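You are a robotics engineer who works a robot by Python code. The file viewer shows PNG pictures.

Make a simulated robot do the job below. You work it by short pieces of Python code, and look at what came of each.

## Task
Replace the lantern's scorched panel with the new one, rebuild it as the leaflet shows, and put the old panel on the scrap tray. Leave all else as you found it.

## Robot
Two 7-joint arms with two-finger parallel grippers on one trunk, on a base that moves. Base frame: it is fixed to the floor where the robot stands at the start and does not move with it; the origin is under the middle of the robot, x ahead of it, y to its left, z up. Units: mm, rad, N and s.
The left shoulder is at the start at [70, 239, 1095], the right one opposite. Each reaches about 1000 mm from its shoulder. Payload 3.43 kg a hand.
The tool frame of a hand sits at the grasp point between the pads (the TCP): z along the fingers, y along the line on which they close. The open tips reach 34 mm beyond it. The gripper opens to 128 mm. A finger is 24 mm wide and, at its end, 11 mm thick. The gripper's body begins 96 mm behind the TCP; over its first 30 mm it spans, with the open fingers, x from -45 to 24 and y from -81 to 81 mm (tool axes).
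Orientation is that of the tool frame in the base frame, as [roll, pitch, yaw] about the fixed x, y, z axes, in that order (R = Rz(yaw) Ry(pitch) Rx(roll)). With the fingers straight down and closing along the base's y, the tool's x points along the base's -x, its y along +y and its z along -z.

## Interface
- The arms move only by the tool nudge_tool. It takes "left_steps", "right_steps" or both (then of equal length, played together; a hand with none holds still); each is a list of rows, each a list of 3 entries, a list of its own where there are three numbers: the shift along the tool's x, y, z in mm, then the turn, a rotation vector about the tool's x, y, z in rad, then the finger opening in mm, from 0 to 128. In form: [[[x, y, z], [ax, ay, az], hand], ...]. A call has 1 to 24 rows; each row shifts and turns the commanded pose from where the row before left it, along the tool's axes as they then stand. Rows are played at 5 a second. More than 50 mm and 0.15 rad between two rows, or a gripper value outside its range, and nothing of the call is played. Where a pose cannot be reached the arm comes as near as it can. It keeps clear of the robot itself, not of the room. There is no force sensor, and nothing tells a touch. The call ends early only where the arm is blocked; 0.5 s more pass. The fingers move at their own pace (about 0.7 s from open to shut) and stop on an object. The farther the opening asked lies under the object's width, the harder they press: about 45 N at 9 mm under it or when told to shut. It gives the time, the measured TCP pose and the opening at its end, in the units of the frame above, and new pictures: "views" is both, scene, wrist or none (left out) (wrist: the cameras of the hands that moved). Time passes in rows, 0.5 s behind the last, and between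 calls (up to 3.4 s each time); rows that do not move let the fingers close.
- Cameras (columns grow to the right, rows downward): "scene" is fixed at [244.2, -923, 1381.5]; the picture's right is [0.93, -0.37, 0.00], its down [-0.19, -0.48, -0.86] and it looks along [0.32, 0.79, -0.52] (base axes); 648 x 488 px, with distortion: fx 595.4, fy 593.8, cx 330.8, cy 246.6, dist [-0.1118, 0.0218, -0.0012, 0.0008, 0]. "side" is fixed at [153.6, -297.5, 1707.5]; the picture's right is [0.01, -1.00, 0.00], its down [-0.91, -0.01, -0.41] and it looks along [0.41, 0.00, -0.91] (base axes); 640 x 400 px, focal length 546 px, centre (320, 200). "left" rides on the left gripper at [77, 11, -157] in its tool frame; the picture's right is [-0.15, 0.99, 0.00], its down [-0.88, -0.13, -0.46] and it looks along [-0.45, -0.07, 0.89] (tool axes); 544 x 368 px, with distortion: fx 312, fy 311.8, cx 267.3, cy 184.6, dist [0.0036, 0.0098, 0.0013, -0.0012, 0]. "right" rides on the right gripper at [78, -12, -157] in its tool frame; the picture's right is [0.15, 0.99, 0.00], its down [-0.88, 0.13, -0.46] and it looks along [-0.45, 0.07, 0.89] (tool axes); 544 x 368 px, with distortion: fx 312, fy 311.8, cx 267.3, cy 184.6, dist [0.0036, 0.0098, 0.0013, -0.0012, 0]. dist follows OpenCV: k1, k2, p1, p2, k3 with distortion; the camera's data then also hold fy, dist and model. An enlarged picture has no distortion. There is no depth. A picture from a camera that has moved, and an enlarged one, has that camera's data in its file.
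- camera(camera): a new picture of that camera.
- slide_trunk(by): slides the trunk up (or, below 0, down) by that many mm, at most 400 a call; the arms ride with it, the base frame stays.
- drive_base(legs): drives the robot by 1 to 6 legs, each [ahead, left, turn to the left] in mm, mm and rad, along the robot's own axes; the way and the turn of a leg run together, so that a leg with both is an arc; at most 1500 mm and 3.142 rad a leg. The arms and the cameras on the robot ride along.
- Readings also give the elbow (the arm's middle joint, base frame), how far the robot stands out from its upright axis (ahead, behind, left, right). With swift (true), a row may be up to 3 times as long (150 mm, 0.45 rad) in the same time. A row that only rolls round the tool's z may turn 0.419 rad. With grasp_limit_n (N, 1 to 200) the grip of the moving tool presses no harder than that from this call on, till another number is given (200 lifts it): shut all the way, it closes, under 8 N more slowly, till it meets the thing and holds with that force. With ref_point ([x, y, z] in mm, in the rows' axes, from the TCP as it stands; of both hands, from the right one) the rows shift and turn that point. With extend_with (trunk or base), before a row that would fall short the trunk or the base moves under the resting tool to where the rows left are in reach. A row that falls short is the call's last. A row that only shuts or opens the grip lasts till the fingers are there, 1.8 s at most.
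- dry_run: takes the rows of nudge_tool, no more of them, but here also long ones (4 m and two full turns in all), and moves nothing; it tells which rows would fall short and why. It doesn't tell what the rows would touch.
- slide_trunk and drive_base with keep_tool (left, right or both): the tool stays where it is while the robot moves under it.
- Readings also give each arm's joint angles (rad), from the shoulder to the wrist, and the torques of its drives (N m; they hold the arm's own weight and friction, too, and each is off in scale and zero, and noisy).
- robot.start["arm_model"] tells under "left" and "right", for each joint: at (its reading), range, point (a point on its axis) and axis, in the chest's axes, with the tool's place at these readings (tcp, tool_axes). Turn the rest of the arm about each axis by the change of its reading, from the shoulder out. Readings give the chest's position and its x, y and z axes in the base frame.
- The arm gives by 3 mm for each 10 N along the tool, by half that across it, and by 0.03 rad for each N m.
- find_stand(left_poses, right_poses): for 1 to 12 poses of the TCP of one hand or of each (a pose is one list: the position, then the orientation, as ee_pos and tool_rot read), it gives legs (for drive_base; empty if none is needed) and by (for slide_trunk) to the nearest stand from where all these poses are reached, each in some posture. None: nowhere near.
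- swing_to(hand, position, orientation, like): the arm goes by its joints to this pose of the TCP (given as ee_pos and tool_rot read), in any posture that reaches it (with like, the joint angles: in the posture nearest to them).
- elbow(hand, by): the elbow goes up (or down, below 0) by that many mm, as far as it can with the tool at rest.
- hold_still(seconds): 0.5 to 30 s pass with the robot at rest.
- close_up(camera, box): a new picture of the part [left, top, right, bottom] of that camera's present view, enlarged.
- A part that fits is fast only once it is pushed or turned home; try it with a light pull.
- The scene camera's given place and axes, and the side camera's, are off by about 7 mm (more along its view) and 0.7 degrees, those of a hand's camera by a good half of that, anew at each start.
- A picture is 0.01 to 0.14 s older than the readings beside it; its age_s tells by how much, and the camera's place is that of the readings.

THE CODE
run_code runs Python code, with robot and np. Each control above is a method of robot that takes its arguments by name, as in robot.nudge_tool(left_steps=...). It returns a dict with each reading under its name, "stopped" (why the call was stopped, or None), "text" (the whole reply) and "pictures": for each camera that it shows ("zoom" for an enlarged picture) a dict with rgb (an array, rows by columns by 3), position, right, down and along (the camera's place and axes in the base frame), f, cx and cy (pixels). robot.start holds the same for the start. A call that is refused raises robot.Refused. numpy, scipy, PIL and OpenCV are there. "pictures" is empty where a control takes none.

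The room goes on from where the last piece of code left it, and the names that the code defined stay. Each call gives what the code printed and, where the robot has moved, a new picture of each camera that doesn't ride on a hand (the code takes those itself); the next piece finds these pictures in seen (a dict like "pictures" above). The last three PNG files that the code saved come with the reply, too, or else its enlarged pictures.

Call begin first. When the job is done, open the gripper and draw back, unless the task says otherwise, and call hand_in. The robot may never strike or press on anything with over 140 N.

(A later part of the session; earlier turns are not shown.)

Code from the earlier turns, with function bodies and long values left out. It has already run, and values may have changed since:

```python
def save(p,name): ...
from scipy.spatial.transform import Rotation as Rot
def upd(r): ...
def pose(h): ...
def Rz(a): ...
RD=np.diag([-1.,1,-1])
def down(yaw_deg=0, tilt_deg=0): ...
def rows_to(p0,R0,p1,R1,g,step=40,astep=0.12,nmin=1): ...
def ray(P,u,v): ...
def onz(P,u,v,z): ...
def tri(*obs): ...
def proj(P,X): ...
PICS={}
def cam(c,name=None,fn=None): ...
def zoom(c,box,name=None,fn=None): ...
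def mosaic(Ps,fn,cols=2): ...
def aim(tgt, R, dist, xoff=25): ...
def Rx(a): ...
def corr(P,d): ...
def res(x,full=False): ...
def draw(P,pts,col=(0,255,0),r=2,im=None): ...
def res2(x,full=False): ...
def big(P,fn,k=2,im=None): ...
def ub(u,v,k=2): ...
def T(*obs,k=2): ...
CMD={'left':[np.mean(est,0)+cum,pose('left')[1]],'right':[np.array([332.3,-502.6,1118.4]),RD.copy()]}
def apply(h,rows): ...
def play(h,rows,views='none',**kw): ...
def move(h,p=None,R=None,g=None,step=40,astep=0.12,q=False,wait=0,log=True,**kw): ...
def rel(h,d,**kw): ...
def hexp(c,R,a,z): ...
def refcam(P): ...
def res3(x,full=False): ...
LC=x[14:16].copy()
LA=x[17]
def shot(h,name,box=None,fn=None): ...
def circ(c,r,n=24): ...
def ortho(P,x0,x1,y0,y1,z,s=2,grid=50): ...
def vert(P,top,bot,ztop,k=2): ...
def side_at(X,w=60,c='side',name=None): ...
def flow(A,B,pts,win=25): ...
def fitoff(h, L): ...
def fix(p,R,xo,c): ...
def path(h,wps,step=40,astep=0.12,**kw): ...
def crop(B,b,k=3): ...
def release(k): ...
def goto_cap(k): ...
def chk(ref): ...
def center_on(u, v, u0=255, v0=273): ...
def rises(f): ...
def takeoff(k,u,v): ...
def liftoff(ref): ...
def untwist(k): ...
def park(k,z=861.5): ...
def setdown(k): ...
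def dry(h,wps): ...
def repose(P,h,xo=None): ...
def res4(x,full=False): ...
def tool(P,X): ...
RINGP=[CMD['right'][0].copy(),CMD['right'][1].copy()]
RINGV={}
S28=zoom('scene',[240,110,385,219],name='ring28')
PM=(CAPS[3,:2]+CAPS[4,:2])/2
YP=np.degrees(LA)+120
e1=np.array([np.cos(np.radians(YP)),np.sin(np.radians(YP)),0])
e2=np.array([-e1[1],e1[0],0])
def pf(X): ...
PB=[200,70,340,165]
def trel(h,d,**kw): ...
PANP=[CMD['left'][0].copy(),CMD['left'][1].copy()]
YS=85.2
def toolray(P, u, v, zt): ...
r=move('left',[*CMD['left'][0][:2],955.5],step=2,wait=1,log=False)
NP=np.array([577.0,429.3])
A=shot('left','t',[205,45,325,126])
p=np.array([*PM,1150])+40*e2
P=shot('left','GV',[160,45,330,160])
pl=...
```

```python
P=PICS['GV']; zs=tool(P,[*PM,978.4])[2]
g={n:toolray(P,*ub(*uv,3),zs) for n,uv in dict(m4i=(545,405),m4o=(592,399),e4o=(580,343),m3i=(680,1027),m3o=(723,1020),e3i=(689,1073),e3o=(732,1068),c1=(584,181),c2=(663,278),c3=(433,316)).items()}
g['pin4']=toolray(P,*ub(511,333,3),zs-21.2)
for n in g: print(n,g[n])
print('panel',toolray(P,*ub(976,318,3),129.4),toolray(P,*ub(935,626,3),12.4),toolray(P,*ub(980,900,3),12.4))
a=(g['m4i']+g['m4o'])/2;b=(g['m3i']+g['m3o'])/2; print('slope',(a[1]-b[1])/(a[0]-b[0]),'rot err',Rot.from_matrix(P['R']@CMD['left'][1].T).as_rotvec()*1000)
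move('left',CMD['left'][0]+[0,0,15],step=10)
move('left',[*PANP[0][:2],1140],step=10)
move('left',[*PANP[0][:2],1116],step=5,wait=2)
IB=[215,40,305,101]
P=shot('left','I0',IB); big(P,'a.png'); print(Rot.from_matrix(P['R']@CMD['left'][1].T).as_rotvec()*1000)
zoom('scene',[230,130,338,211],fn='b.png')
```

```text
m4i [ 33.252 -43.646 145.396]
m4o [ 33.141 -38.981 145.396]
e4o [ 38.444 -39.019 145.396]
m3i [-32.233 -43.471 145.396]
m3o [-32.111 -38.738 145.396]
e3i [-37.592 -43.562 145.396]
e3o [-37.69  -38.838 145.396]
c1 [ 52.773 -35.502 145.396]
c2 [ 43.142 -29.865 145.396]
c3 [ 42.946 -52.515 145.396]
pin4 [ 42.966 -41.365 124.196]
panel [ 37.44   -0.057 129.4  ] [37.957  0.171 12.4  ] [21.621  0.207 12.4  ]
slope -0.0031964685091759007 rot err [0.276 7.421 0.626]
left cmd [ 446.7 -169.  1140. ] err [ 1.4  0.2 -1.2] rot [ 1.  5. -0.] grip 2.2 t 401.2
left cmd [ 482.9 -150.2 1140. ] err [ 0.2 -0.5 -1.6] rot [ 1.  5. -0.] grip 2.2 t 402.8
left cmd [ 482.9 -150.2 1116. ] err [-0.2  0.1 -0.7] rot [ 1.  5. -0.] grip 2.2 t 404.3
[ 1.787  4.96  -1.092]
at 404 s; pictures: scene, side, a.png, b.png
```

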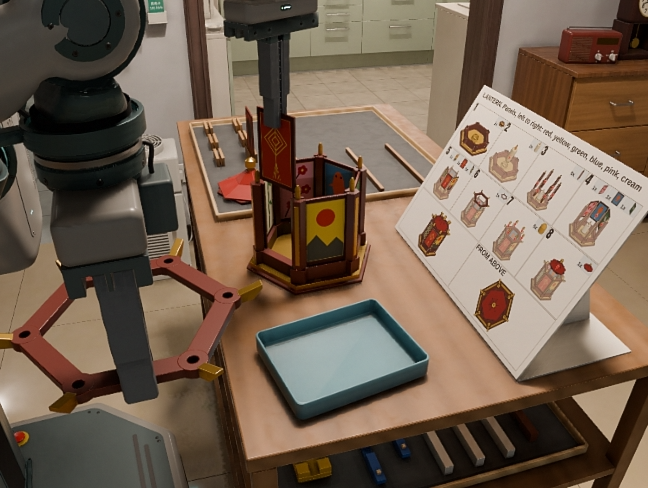

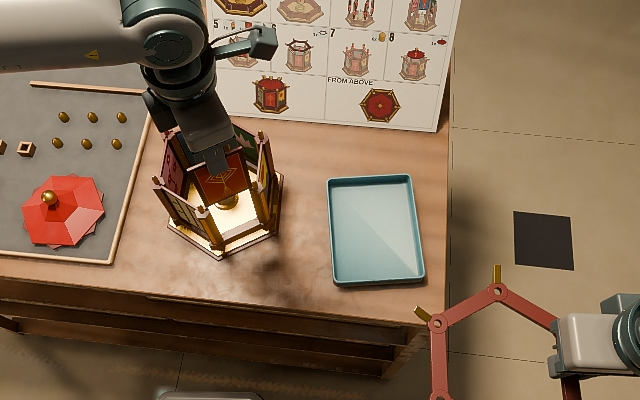

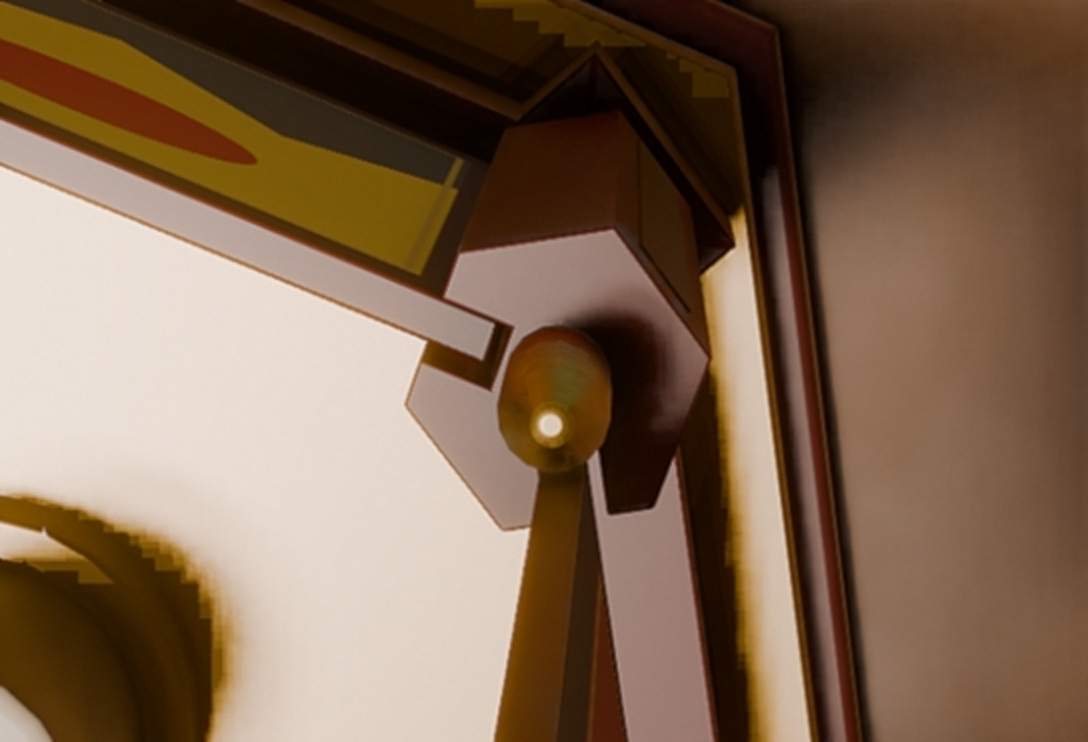

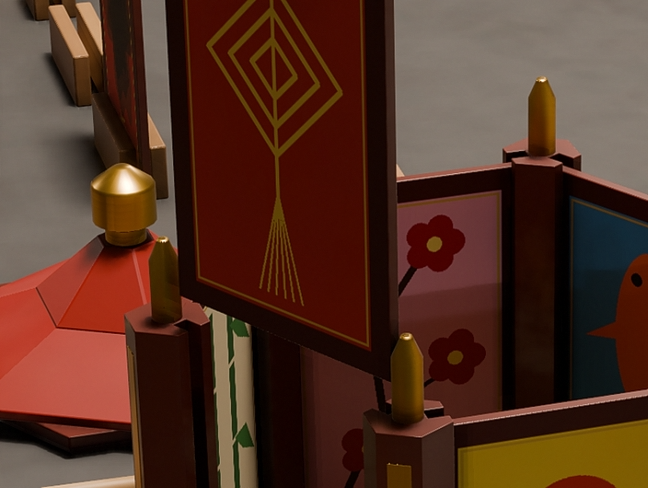

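```python
def groove(P,pts):
    zs=tool(P,[*PM,978.4])[2]; out=[]
    for n,uv in pts.items():
        X=toolray(P,*ub(*uv),zs-(21.2 if n=='pin4' else 0)); d=X[:2]-g[n][:2]
        out.append([38.44+d[0],-41.31+d[1]]); print(n,np.round(out[-1],2))
    return np.mean(out,0),zs
print(groove(PICS['I0'],dict(c1=(615,229),c2=(710,358),c3=(405,404),m4o=(608,513),pin4=(550,425))))
```

```text
c1 [37.11 -0.13]
c2 [36.99 -0.16]
c3 [37.27 -0.27]
m4o [37.22 -0.1 ]
pin4 [37.07 -0.06]
(array([37.131, -0.143]), np.float64(137.17052987018758))
at 404 s; pictures: none, as the robot has not moved
```

```python
trel('left',[-1.55,-0.1,0]); rel('left',[0,0,-4.5],step=2,wait=2)
P=shot('left','I1',IB); big(P,'a.png'); print(Rot.from_matrix(P['R']@CMD['left'][1].T).as_rotvec()*1000)
p0=dict(c1=(615,229),c2=(710,358),c3=(405,404),m4o=(608,513),pin4=(550,425))
def track(A,B,pts):
    f=flow(A,B,[ub(*v) for v in pts.values()],21); return {n:tuple(np.array(v)+2*d) for (n,v),d in zip(pts.items(),f)}
p1=track(PICS['I0'],P,p0); print({k:np.round(v) for k,v in p1.items()}); print(groove(P,p1))
zoom('scene',[230,130,338,211],fn='b.png')
```

```text
left cmd [ 482.3 -148.8 1116. ] err [-0.  -0.4 -1.2] rot [-0.  5. -0.] grip 2.2 t 404.9
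left cmd [ 482.3 -148.8 1111.5] err [ 1.6  1.1 -1.3] rot [ 1.  5. -0.] grip 2.2 t 406.0
[ 1.461  6.221 -0.598]
{'c1': array([615., 196.]), 'c2': array([712., 328.]), 'c3': array([401., 374.]), 'm4o': array([605., 486.]), 'pin4': array([549., 394.])}
c1 [39.7   0.31]
c2 [39.57  0.28]
c3 [39.9  0.2]
m4o [39.89  0.16]
pin4 [39.69  0.39]
(array([39.749,  0.266]), np.float64(132.55806835934786))
at 406 s; pictures: scene, side, a.png, b.png
```

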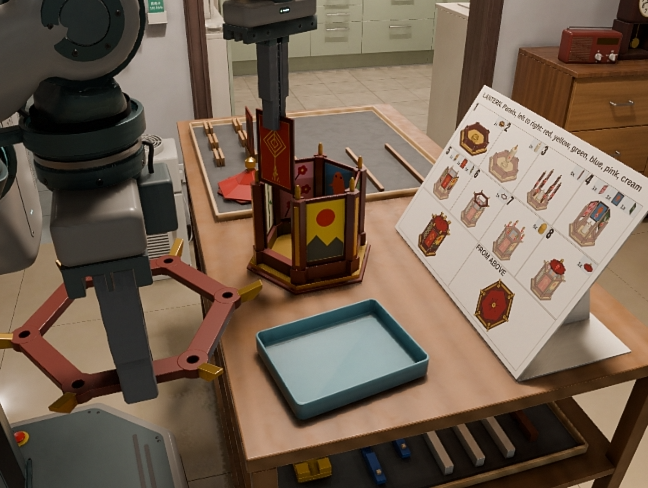

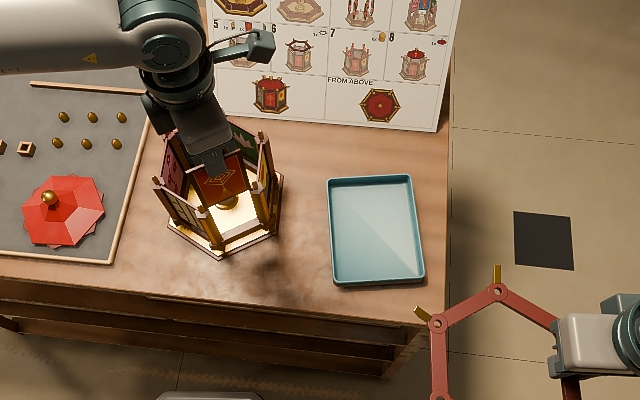

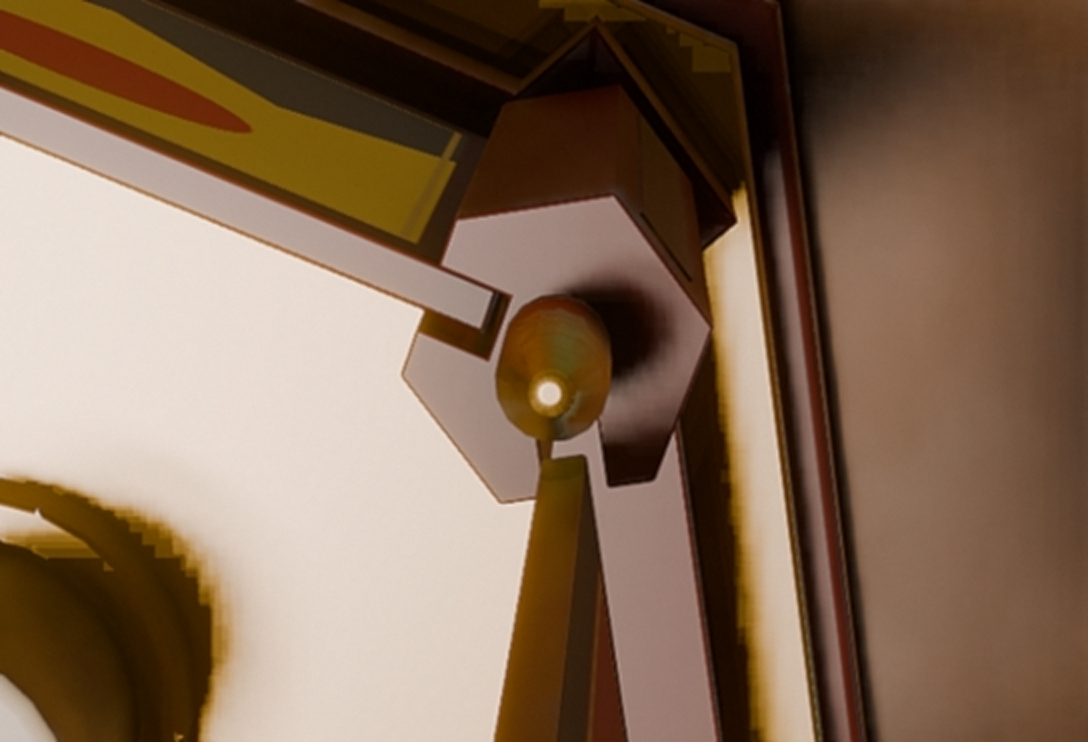

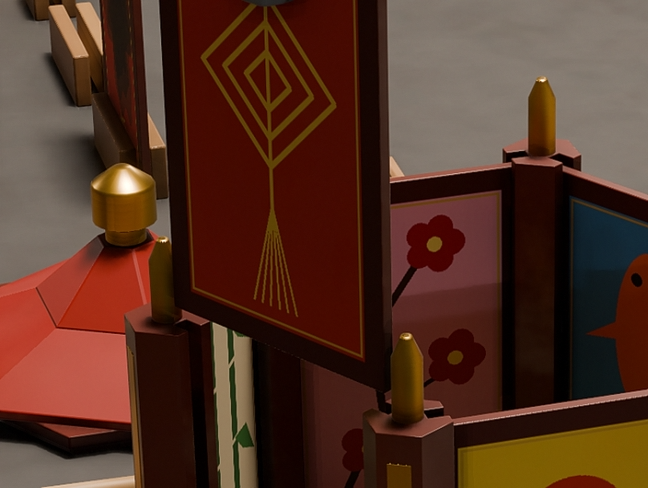

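```python
Pprev=PICS['I1']
for it in range(4):
    (gx,gy),zs=groove(Pprev,p1) if it==0 else res_
    ex,ey=gx-38.65,gy+0.03
    print('error',round(ex,2),round(ey,2))
    if abs(ex)<0.55 and abs(ey)<0.3: break
    trel('left',[0.75*ex,0.75*ey,0],wait=2)
    P=shot('left','I2',IB); p1=track(Pprev,P,p1); Pprev=P; res_=groove(P,p1)
big(Pprev,'a.png')
zoom('scene',[230,130,338,211],fn='b.png')
```

```text
c1 [39.7   0.31]
c2 [39.57  0.28]
c3 [39.9  0.2]
m4o [39.89  0.16]
pin4 [39.69  0.39]
error 1.1 0.3
left cmd [ 482.5 -149.6 1111.5] err [-0.2 -0.6 -1.1] rot [ 1.  5. -0.] grip 2.2 t 407.2
c1 [38.86 -0.94]
c2 [38.68 -0.81]
c3 [39.04 -1.04]
m4o [39.01  0.13]
pin4 [38.8  -0.87]
error 0.23 -0.68
left cmd [ 483.  -149.5 1111.5] err [ 0.5 -0.2  0.1] rot [ 1.  5. -0.] grip 2.2 t 407.9
c1 [38.42  0.18]
c2 [38.23  0.19]
c3 [38.59  0.03]
m4o [38.69  0.19]
pin4 [38.37  0.25]
error -0.19 0.2
at 408 s; pictures: scene, side, a.png, b.png
```

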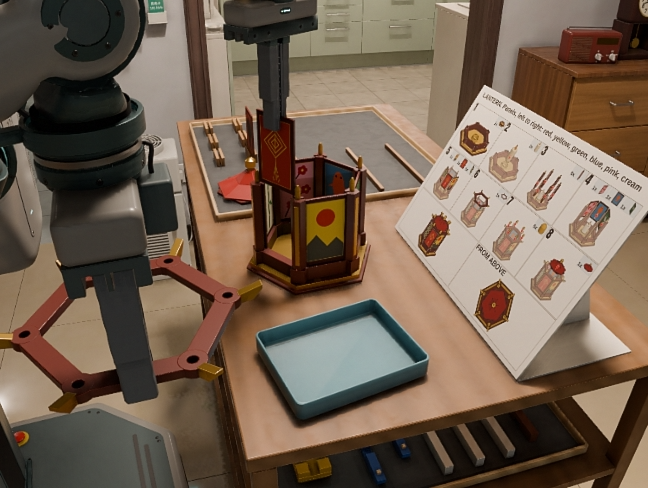

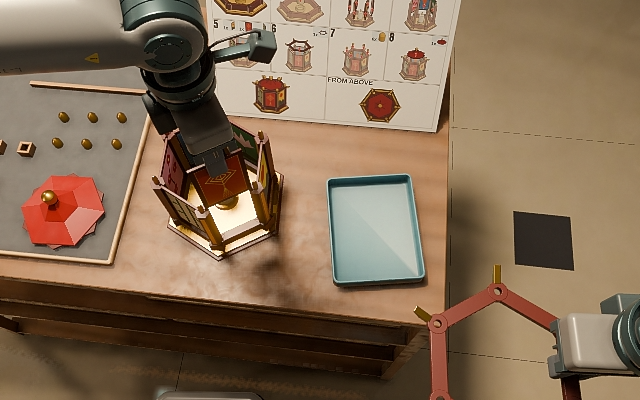

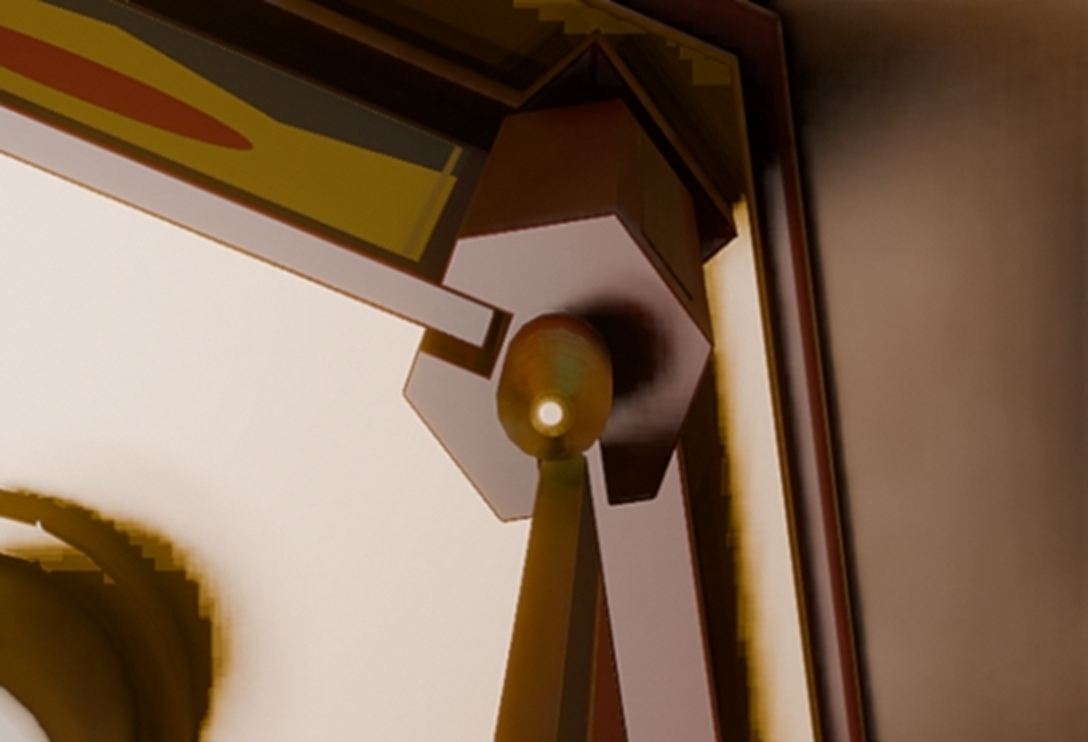

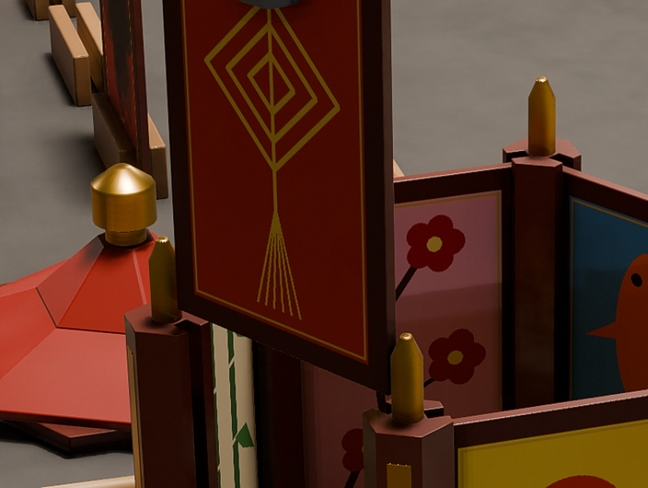

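```python
SB=[230,130,338,211]
Sp=zoom('scene',SB); pts=np.array([(206,62),(339,108),(198,290),(366,360),(163,240),(406,337)],float)
for k in range(4):
    r=rel('left',[0,0,-2],step=1,wait=1,log=False)
    S=zoom('scene',SB); f=flow(Sp,S,pts,21); pts+=f; Sp=S
    print('  dv',f[:,1].round(1),'du',f[:,0].round(1),r['left_joint torques'])
    P=shot('left','I2',IB); p1=track(Pprev,P,p1); Pprev=P
    if min(f[:4,1])<2.5: print('caught?'); break
print(groove(P,p1))
big(P,'a.png'); save(S,'b.png')
```

```text
left cmd [ 483.  -149.5 1109.5] err [ 2.5  0.2 -0.6] rot [ 1.  5. -0.] grip 2.2 t 408.7
  dv [4.9 5.  4.4 4.5 0.  0. ] du [ 3.3  3.2  3.2  3.  -0.   0.1] [19.75, 7.42, 5.13, -4.88, 0.11, -0.26, 0.0]
left cmd [ 483.  -149.5 1107.5] err [ 1.5 -0.5 -0.5] rot [ 1.  8. -0.] grip 2.2 t 409.4
  dv [ 9.9 10.1  9.3  9.6 -0.  -0. ] du [-2.  -2.2 -1.9 -2.1 -0.  -0.1] [19.77, 7.64, 5.03, -5.0, 0.12, -0.27, 0.01]
left cmd [ 483.  -149.5 1105.5] err [ 1.1  0.3 -0.7] rot [2. 4. 1.] grip 2.2 t 410.0
  dv [5.6 5.7 5.1 5.2 0.  0. ] du [ 2.4  2.4  2.3  2.2 -0.   0.1] [19.94, 7.9, 5.18, -4.85, 0.11, -0.26, 0.0]
left cmd [ 483.  -149.5 1103.5] err [0.1 1.1 0.1] rot [2. 4. 1.] grip 2.2 t 410.7
  dv [ 8.4  8.5  7.7  7.7 -0.  -0.3] du [-2.1 -2.5 -2.  -2.5  0.5  0.1] [19.7, 8.1, 5.26, -4.95, 0.17, -0.21, 0.0]
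c1 [38.6   0.37]
c2 [38.35  0.39]
c3 [38.77  0.23]
m4o [39.04  0.48]
pin4 [38.55  0.45]
(array([38.663,  0.383]), np.float64(125.27540226332474))
at 411 s; pictures: scene, side, a.png, b.png
```

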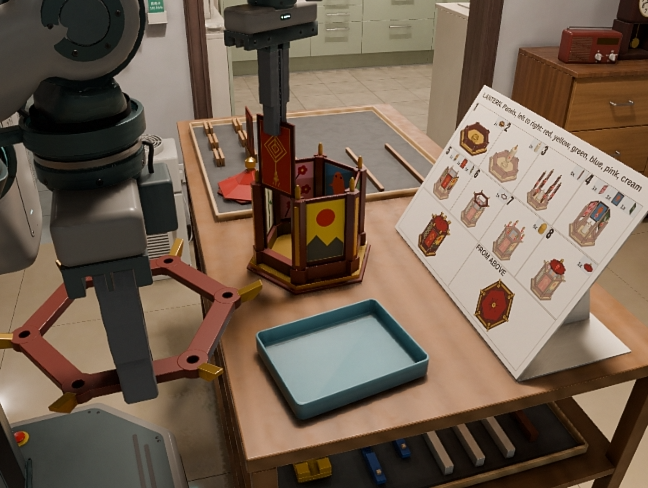

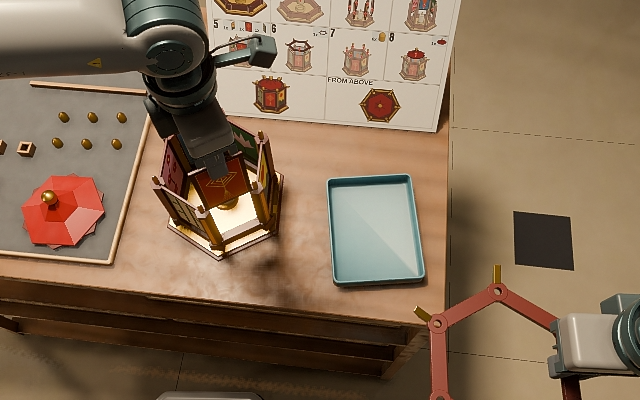

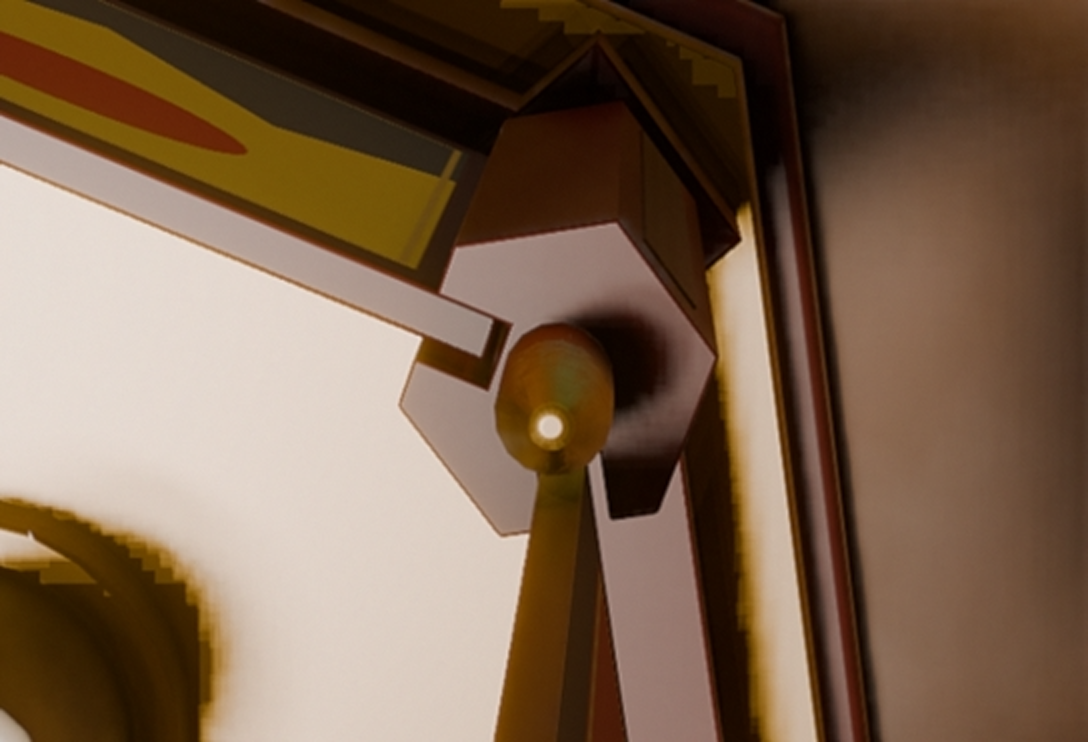

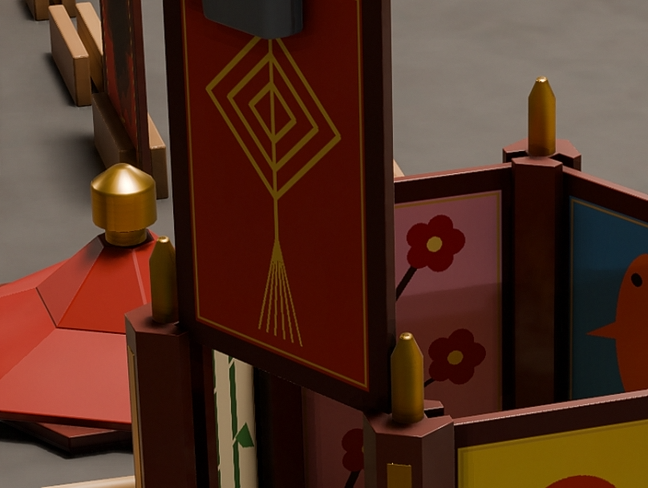

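```python
ref=zoom('scene',[230,130,390,300])
TR=[(365,332),(290,455),(305,112),(452,362),(290,163),(165,335)]
for z,xy in [(1093,(483,-149.6)),(1065,(482.9,-149.7)),(1030,(482.7,-149.8)),(1000,(482.6,-149.9)),(993,(482.6,-149.9))]:
    r=move('left',[*xy,z],step=5,wait=1,log=False); print(r['left_joint torques'])
    s1,f=chk(ref)
    if pose('left')[0][2]-z>2.2: print('caught?'); break
mosaic([shot('left','t',PB),PICS['G5'],zoom('scene',[235,215,343,296]),zoom('scene',[235,140,343,221])],'a.png')
```

```text
left cmd [ 483.  -149.6 1093. ] err [ 0.4 -0.8 -0.4] rot [2. 4. 1.] grip 2.2 t 411.9
[19.86, 7.43, 5.38, -5.32, 0.13, -0.13, -0.05]
   dv [ 0.1 -0.   0.  -0.   0.2  0. ] du [ 0.1  0.  -0.   0.  -0.1 -0. ]
left cmd [ 482.9 -149.7 1065. ] err [-1.2 -0.7 -1.4] rot [2. 4. 1.] grip 2.2 t 413.5
[20.23, 7.16, 5.31, -5.14, 0.12, -0.25, -0.09]
   dv [ 0.  -0.   0.   0.   0.1  0. ] du [ 0.   0.3 -0.  -0.  -0.2 -0. ]
left cmd [ 482.7 -149.8 1030. ] err [-1.   0.4  0. ] rot [2. 4. 1.] grip 2.2 t 415.4
[20.59, 7.08, 5.44, -4.6, 0.12, -0.26, 0.0]
   dv [ 0.  63.   0.  -0.   0.1 -0. ] du [  0.  -67.   -0.    0.   -0.1  -0. ]
left cmd [ 482.6 -149.9 1000. ] err [-0.1  0.  -0.7] rot [1. 3. 1.] grip 2.2 t 417.2
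[20.72, 7.94, 5.48, -4.25, 0.1, -0.25, -0.02]
   dv [ 0.1 89.8 -0.   0.  -0.5 -0. ] du [  0.2 -83.7  -0.   -0.    0.4   0. ]
left cmd [ 482.6 -149.9  993. ] err [ 0.9  1.  -2.3] rot [2. 4. 1.] grip 2.2 t 418.0
[20.75, 7.87, 5.28, -4.14, 0.06, -0.18, -0.05]
   dv [ 0.1 91.6 -0.  -0.  -0.7 -0. ] du [  0.2 -84.7  -0.   -0.    0.5   0. ]
at 418 s; pictures: scene, side, a.png
```

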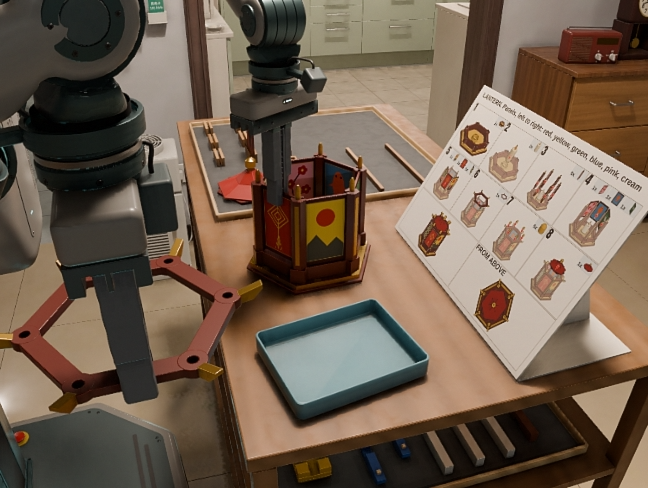

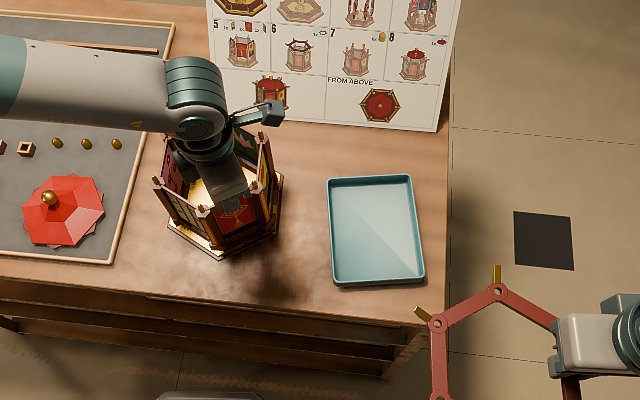

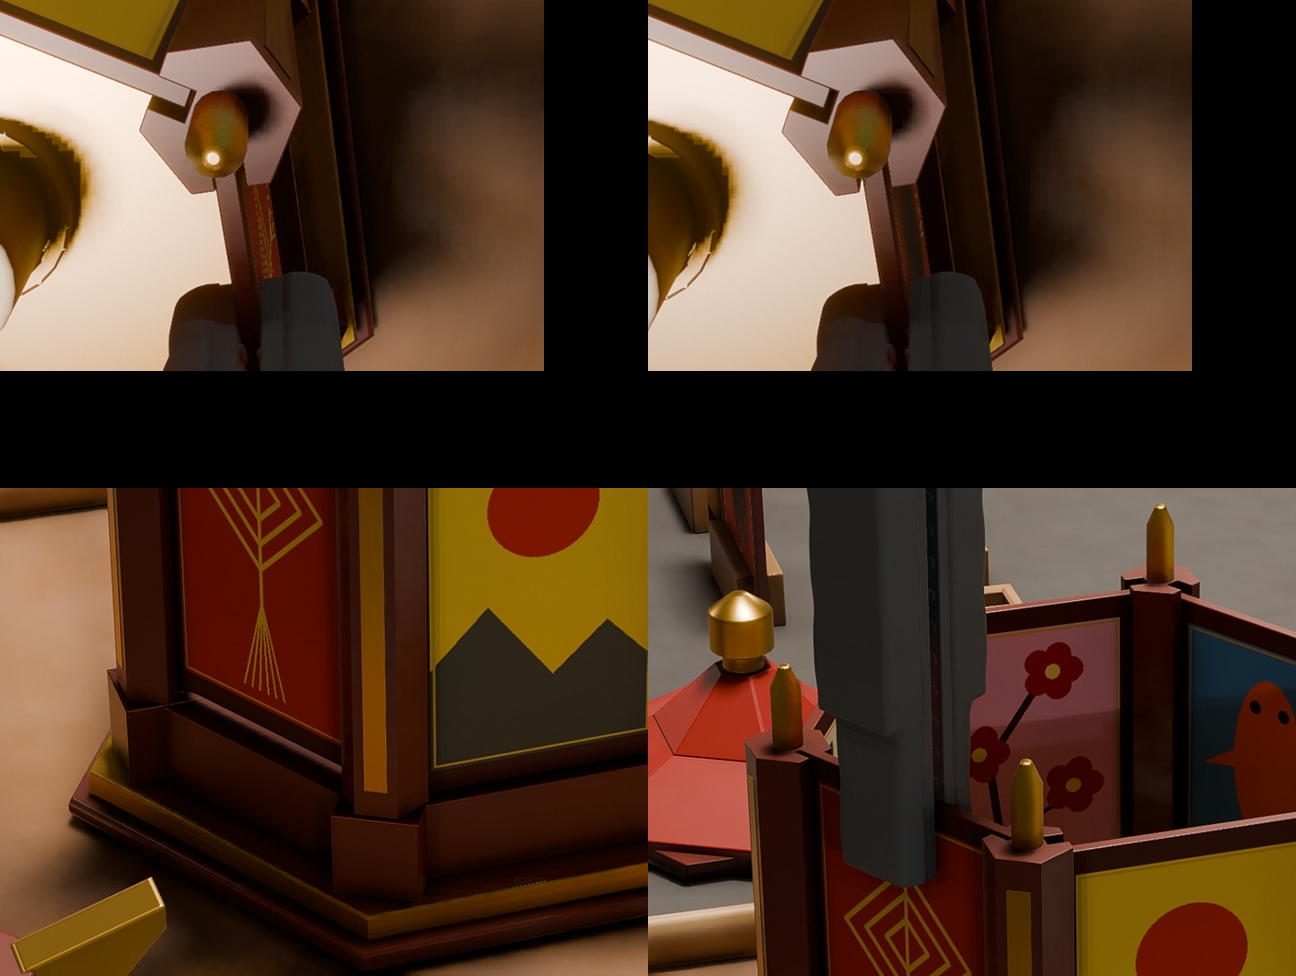

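```python
SB=[235,215,343,296]; Sp=zoom('scene',SB); pts=np.array([(262,80),(265,205),(488,122),(368,428)],float)
for z in (991,989.5,988):
    r=move('left',[482.7,-149.9,z],step=1,wait=1,log=False)
    S=zoom('scene',SB); f=flow(Sp,S,pts,21); pts+=f; Sp=S
    print('  dv',f[:,1].round(1),'du',f[:,0].round(1),r['left_joint torques'])
move('left',[482.7,-149.9,989.8],q=True)
move('left',g=22,wait=3)
move('left',[482.7,-149.9,1060],step=12)
move('left',[*LC,1130],down(0),g=128,astep=0.14,wait=2)
P=shot('left','W0',[110,0,430,217]); big(P,'a.png',im=draw(P,hexp(LC,85.05,LA,999.6),r=1))
mosaic([zoom('scene',[235,215,343,296]),zoom('scene',[240,135,375,237])],'b.png')
```

```text
left cmd [ 482.7 -149.9  991. ] err [ 0.2  0.9 -1.5] rot [2. 4. 1.] grip 2.2 t 418.9
  dv [ 8.2  7.9  0.4 -0.1] du [-1.7 -1.6  0.2  0.1] [20.77, 6.95, 5.34, -4.63, 0.15, -0.23, -0.04]
left cmd [ 482.7 -149.9  989.5] err [ 0.   1.  -1.3] rot [-1.  4. -3.] grip 2.2 t 419.7
  dv [ 4.3  4.2 -0.2 -0. ] du [ 2.2  2.5 -0.1 -0. ] [20.3, 7.12, 5.06, -3.83, 0.29, 0.03, -0.07]
left cmd [ 482.7 -149.9  988. ] err [0.  0.9 0.2] rot [ 0.  4. -0.] grip 2.2 t 420.3
  dv [-0.2 -0.4  0.3  0. ] du [-1.8 -1.8  0.1 -0. ] [18.77, 6.03, 4.9, -3.87, 0.17, -0.48, -0.08]
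left cmd [ 482.7 -149.9  989.8] err [ 0.5  0.6 -1.4] rot [-1. -1. -1.] grip 22.1 t 422.0
left cmd [ 482.7 -149.9 1060. ] err [-0.3  1.8 -1.6] rot [-1. -1. -1.] grip 22.1 t 423.7
left cmd [ 547.6 -116.7 1130. ] err [ 0.1 -0.6 -0.6] rot [-4.  0. -2.] grip 128.1 t 427.1
at 427 s; pictures: scene, side, a.png, b.png
```

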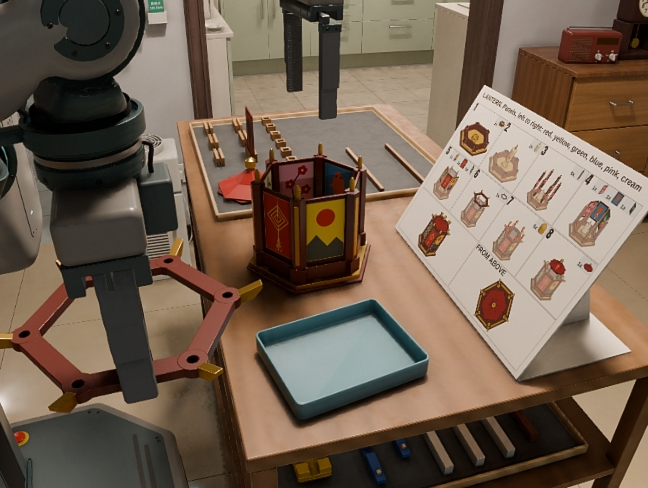

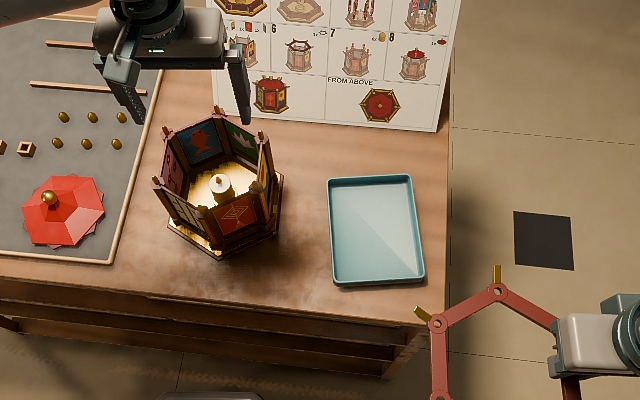

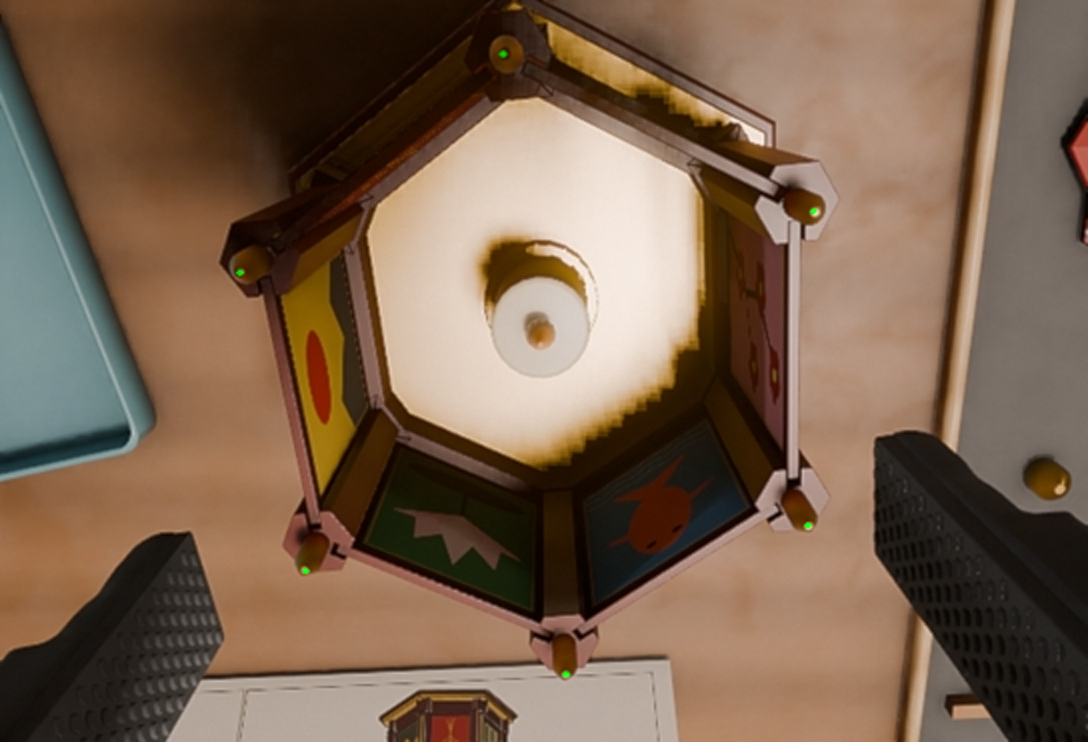

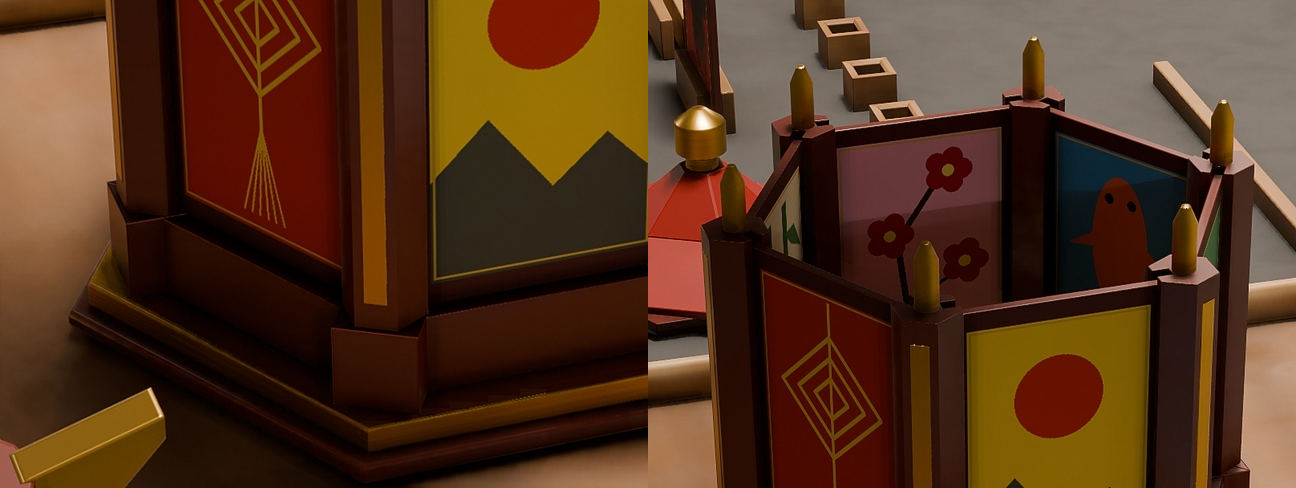

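```python
move('left',[600,200,1140],down(0),g=36)
path('right',[([330,-540,1100],RINGP[1]),([420,-480,1100],RINGP[1]),(RINGP[0]+[0,0,78],RINGP[1])],step=30)
move('right',RINGP[0]+[0,0,28],step=10,wait=2)
A=shot('right','t',[190,10,490,213]); S=zoom('scene',[240,110,385,219])
print('hand view: ring',flow(RINGV[28],A,[(100,120),(430,50),(153,160)]).round(1).ravel(),'lantern',flow(RINGV[28],A,[(274,228),(403,218),(437,238),(450,298)]).round(1).ravel())
print('scene: ring',flow(S28,S,[(72,230),(138,140),(533,170),(497,264),(260,300),(600,148)]).round(1).ravel())
mosaic([RINGV[28],A,S28,S],'a.png')
```

```text
left cmd [ 600.  200. 1140.] err [ 0.8  1.2 -2.4] rot [-4.  3.  1.] grip 38.0 t 429.5
right cmd [ 544.3 -189.5 1085.5] err [-0.3  1.   1. ] rot [ 1. -1. -1.] grip 16.9 t 433.9 [20.94, 4.74, 7.6, -5.53, -0.05, -0.28, 0.08]
right cmd [ 544.3 -189.5 1035.5] err [ 0.7 -0.1  1.4] rot [ 1. -1. -1.] grip 16.9 t 435.7
hand view: ring [-7.  -4.3 -1.3 -1.  -0.3 -1.1] lantern [-1.  -2.1 -2.  -2.4 -2.2 -2.6 -2.1 -3.1]
scene: ring [ 0.8 -3.7  0.2 -3.2  0.6 -4.4  1.6 -4.9  1.3 -4.5  0.6 -4.4]
at 436 s; pictures: scene, side, a.png
```

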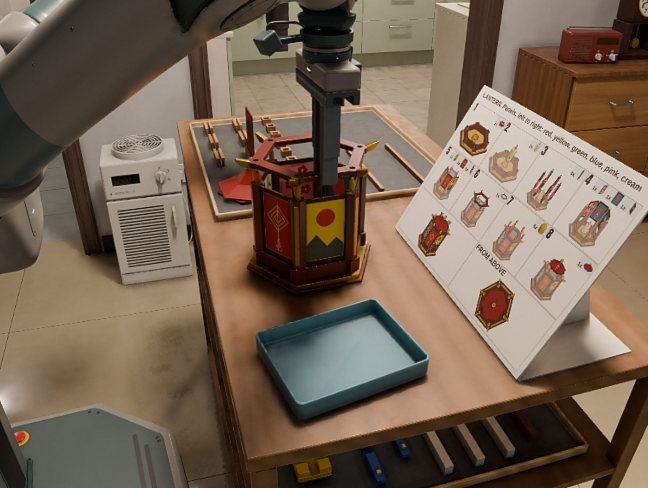

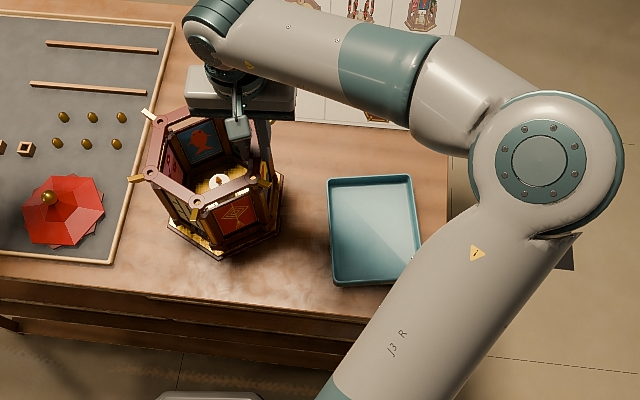

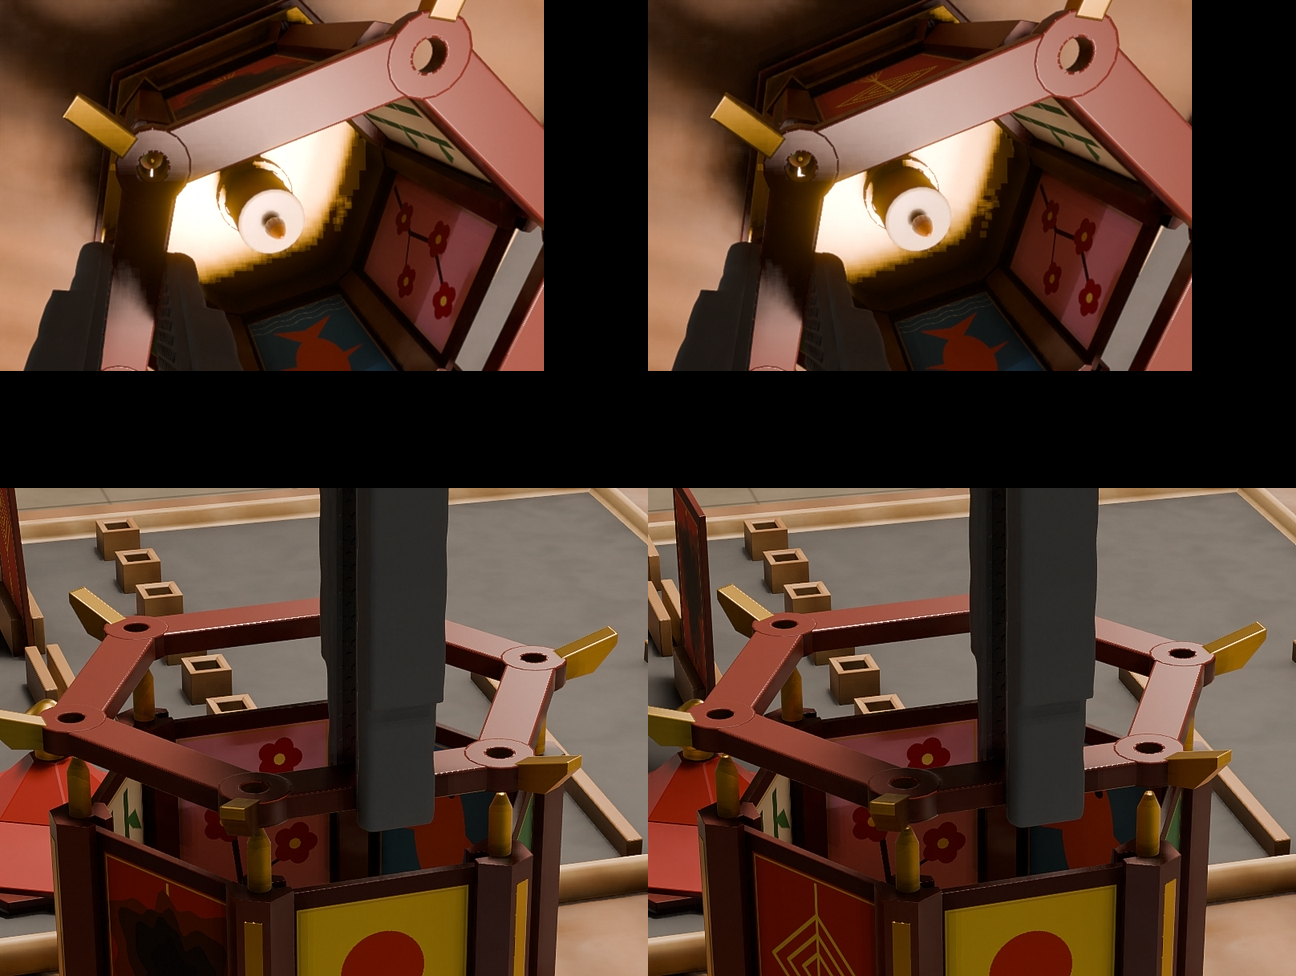

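```python
ims=[]
for lift in (19,13,7):
    r=move('right',RINGP[0]+[0,0,lift],step=2,wait=1,log=False); print(r['right_joint torques'])
    ims.append(zoom('scene',[240,120,385,229]))
    if pose('right')[0][2]-CMD['right'][0][2]>3.2: print('caught?'); break
mosaic(ims+[shot('right','t',[190,10,490,213])],'a.png')
```

```text
right cmd [ 544.3 -189.5 1026.5] err [0.4 0.  1.7] rot [ 1. -1. -1.] grip 16.9 t 437.1
[21.69, 4.58, 7.09, -5.64, 0.0, -0.28, 0.04]
right cmd [ 544.3 -189.5 1020.5] err [0.3 0.8 1.5] rot [-1. -2. -5.] grip 16.9 t 438.1
[21.48, 4.79, 7.29, -4.4, -0.01, -0.27, 0.12]
right cmd [ 544.3 -189.5 1014.5] err [-0.7  0.3  1.9] rot [-1. -2. -5.] grip 16.9 t 439.0
[21.43, 5.1, 7.59, -4.48, 0.08, -0.21, 0.03]
at 439 s; pictures: scene, side, a.png
```

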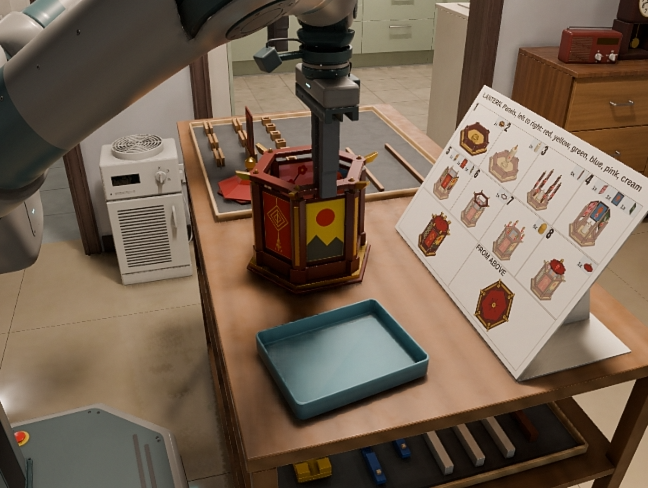

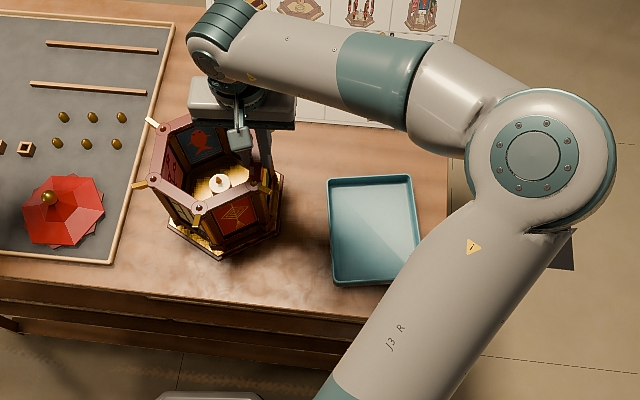

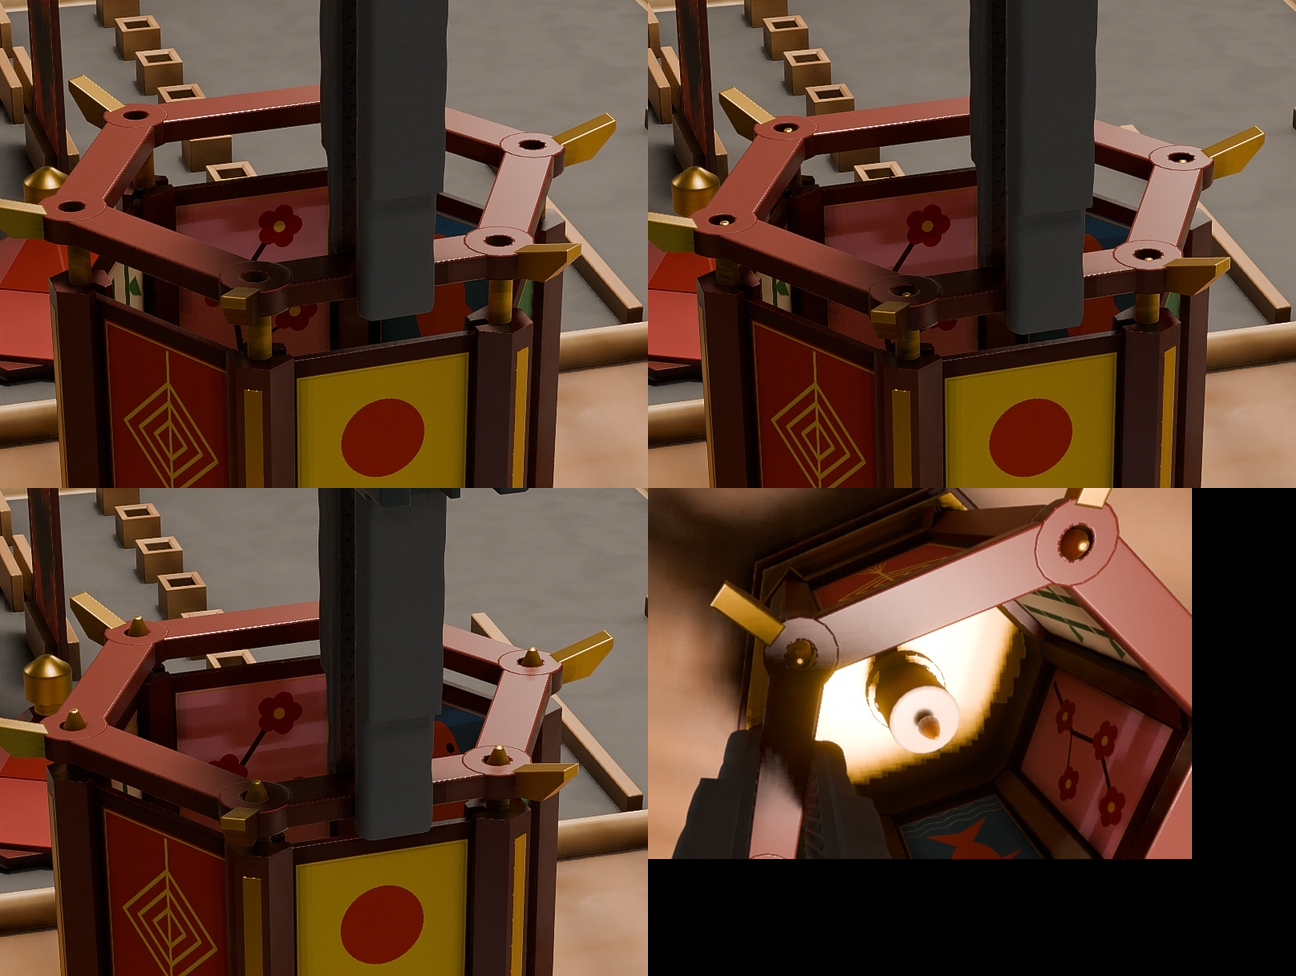

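```python
for lift in (2,0,-1.5):
    r=move('right',RINGP[0]+[0,0,lift],step=1.5,wait=1,log=False); print(r['right_joint torques'])
move('right',RINGP[0]+[0,0,-0.3],q=True,log=False)
move('right',g=40,wait=3)
move('right',RINGP[0]+[0,0,80],step=12)
path('right',[([420,-480,1110],RD),([235,-540,1110],RD)],step=35)
move('left',[*LC,1150],down(0),g=128,wait=3)
P=shot('left','W1',[120,0,420,203]); big(P,'a.png',im=draw(P,hexp(LC,85.05,LA,999.6),r=1))
zoom('scene',[240,130,385,239],fn='b.png')
```

```text
right cmd [ 544.3 -189.5 1009.5] err [-1.   1.   3.2] rot [-1. -2. -5.] grip 16.9 t 440.3
[21.5, 5.04, 7.36, -4.8, 0.08, -0.27, 0.05]
right cmd [ 544.3 -189.5 1007.5] err [-0.7  0.9  2.1] rot [-1. -2. -5.] grip 16.9 t 441.1
[21.41, 5.18, 7.37, -5.15, 0.01, -0.19, 0.08]
right cmd [ 544.3 -189.5 1006. ] err [-0.3  0.   2.1] rot [ 5. -1. -2.] grip 16.9 t 442.2
[20.84, 4.11, 6.62, -4.48, -0.11, -0.13, -0.02]
right cmd [ 544.3 -189.5 1007.2] err [-0.4 -0.3  1. ] rot [6. 1. 7.] grip 40.2 t 443.9
right cmd [ 544.3 -189.5 1087.5] err [-0.2  0.2  1.1] rot [6. 1. 7.] grip 40.2 t 445.8
right cmd [ 235. -540. 1110.] err [-1.2  0.5  1. ] rot [0. 2. 3.] grip 40.2 t 450.9 [-1.21, 12.14, 6.59, -4.01, 0.07, -0.15, 0.13]
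left cmd [ 547.6 -116.7 1150. ] err [-0.2  2.1 -0.3] rot [1. 4. 4.] grip 128.0 t 453.3
at 453 s; pictures: scene, side, a.png, b.png
```

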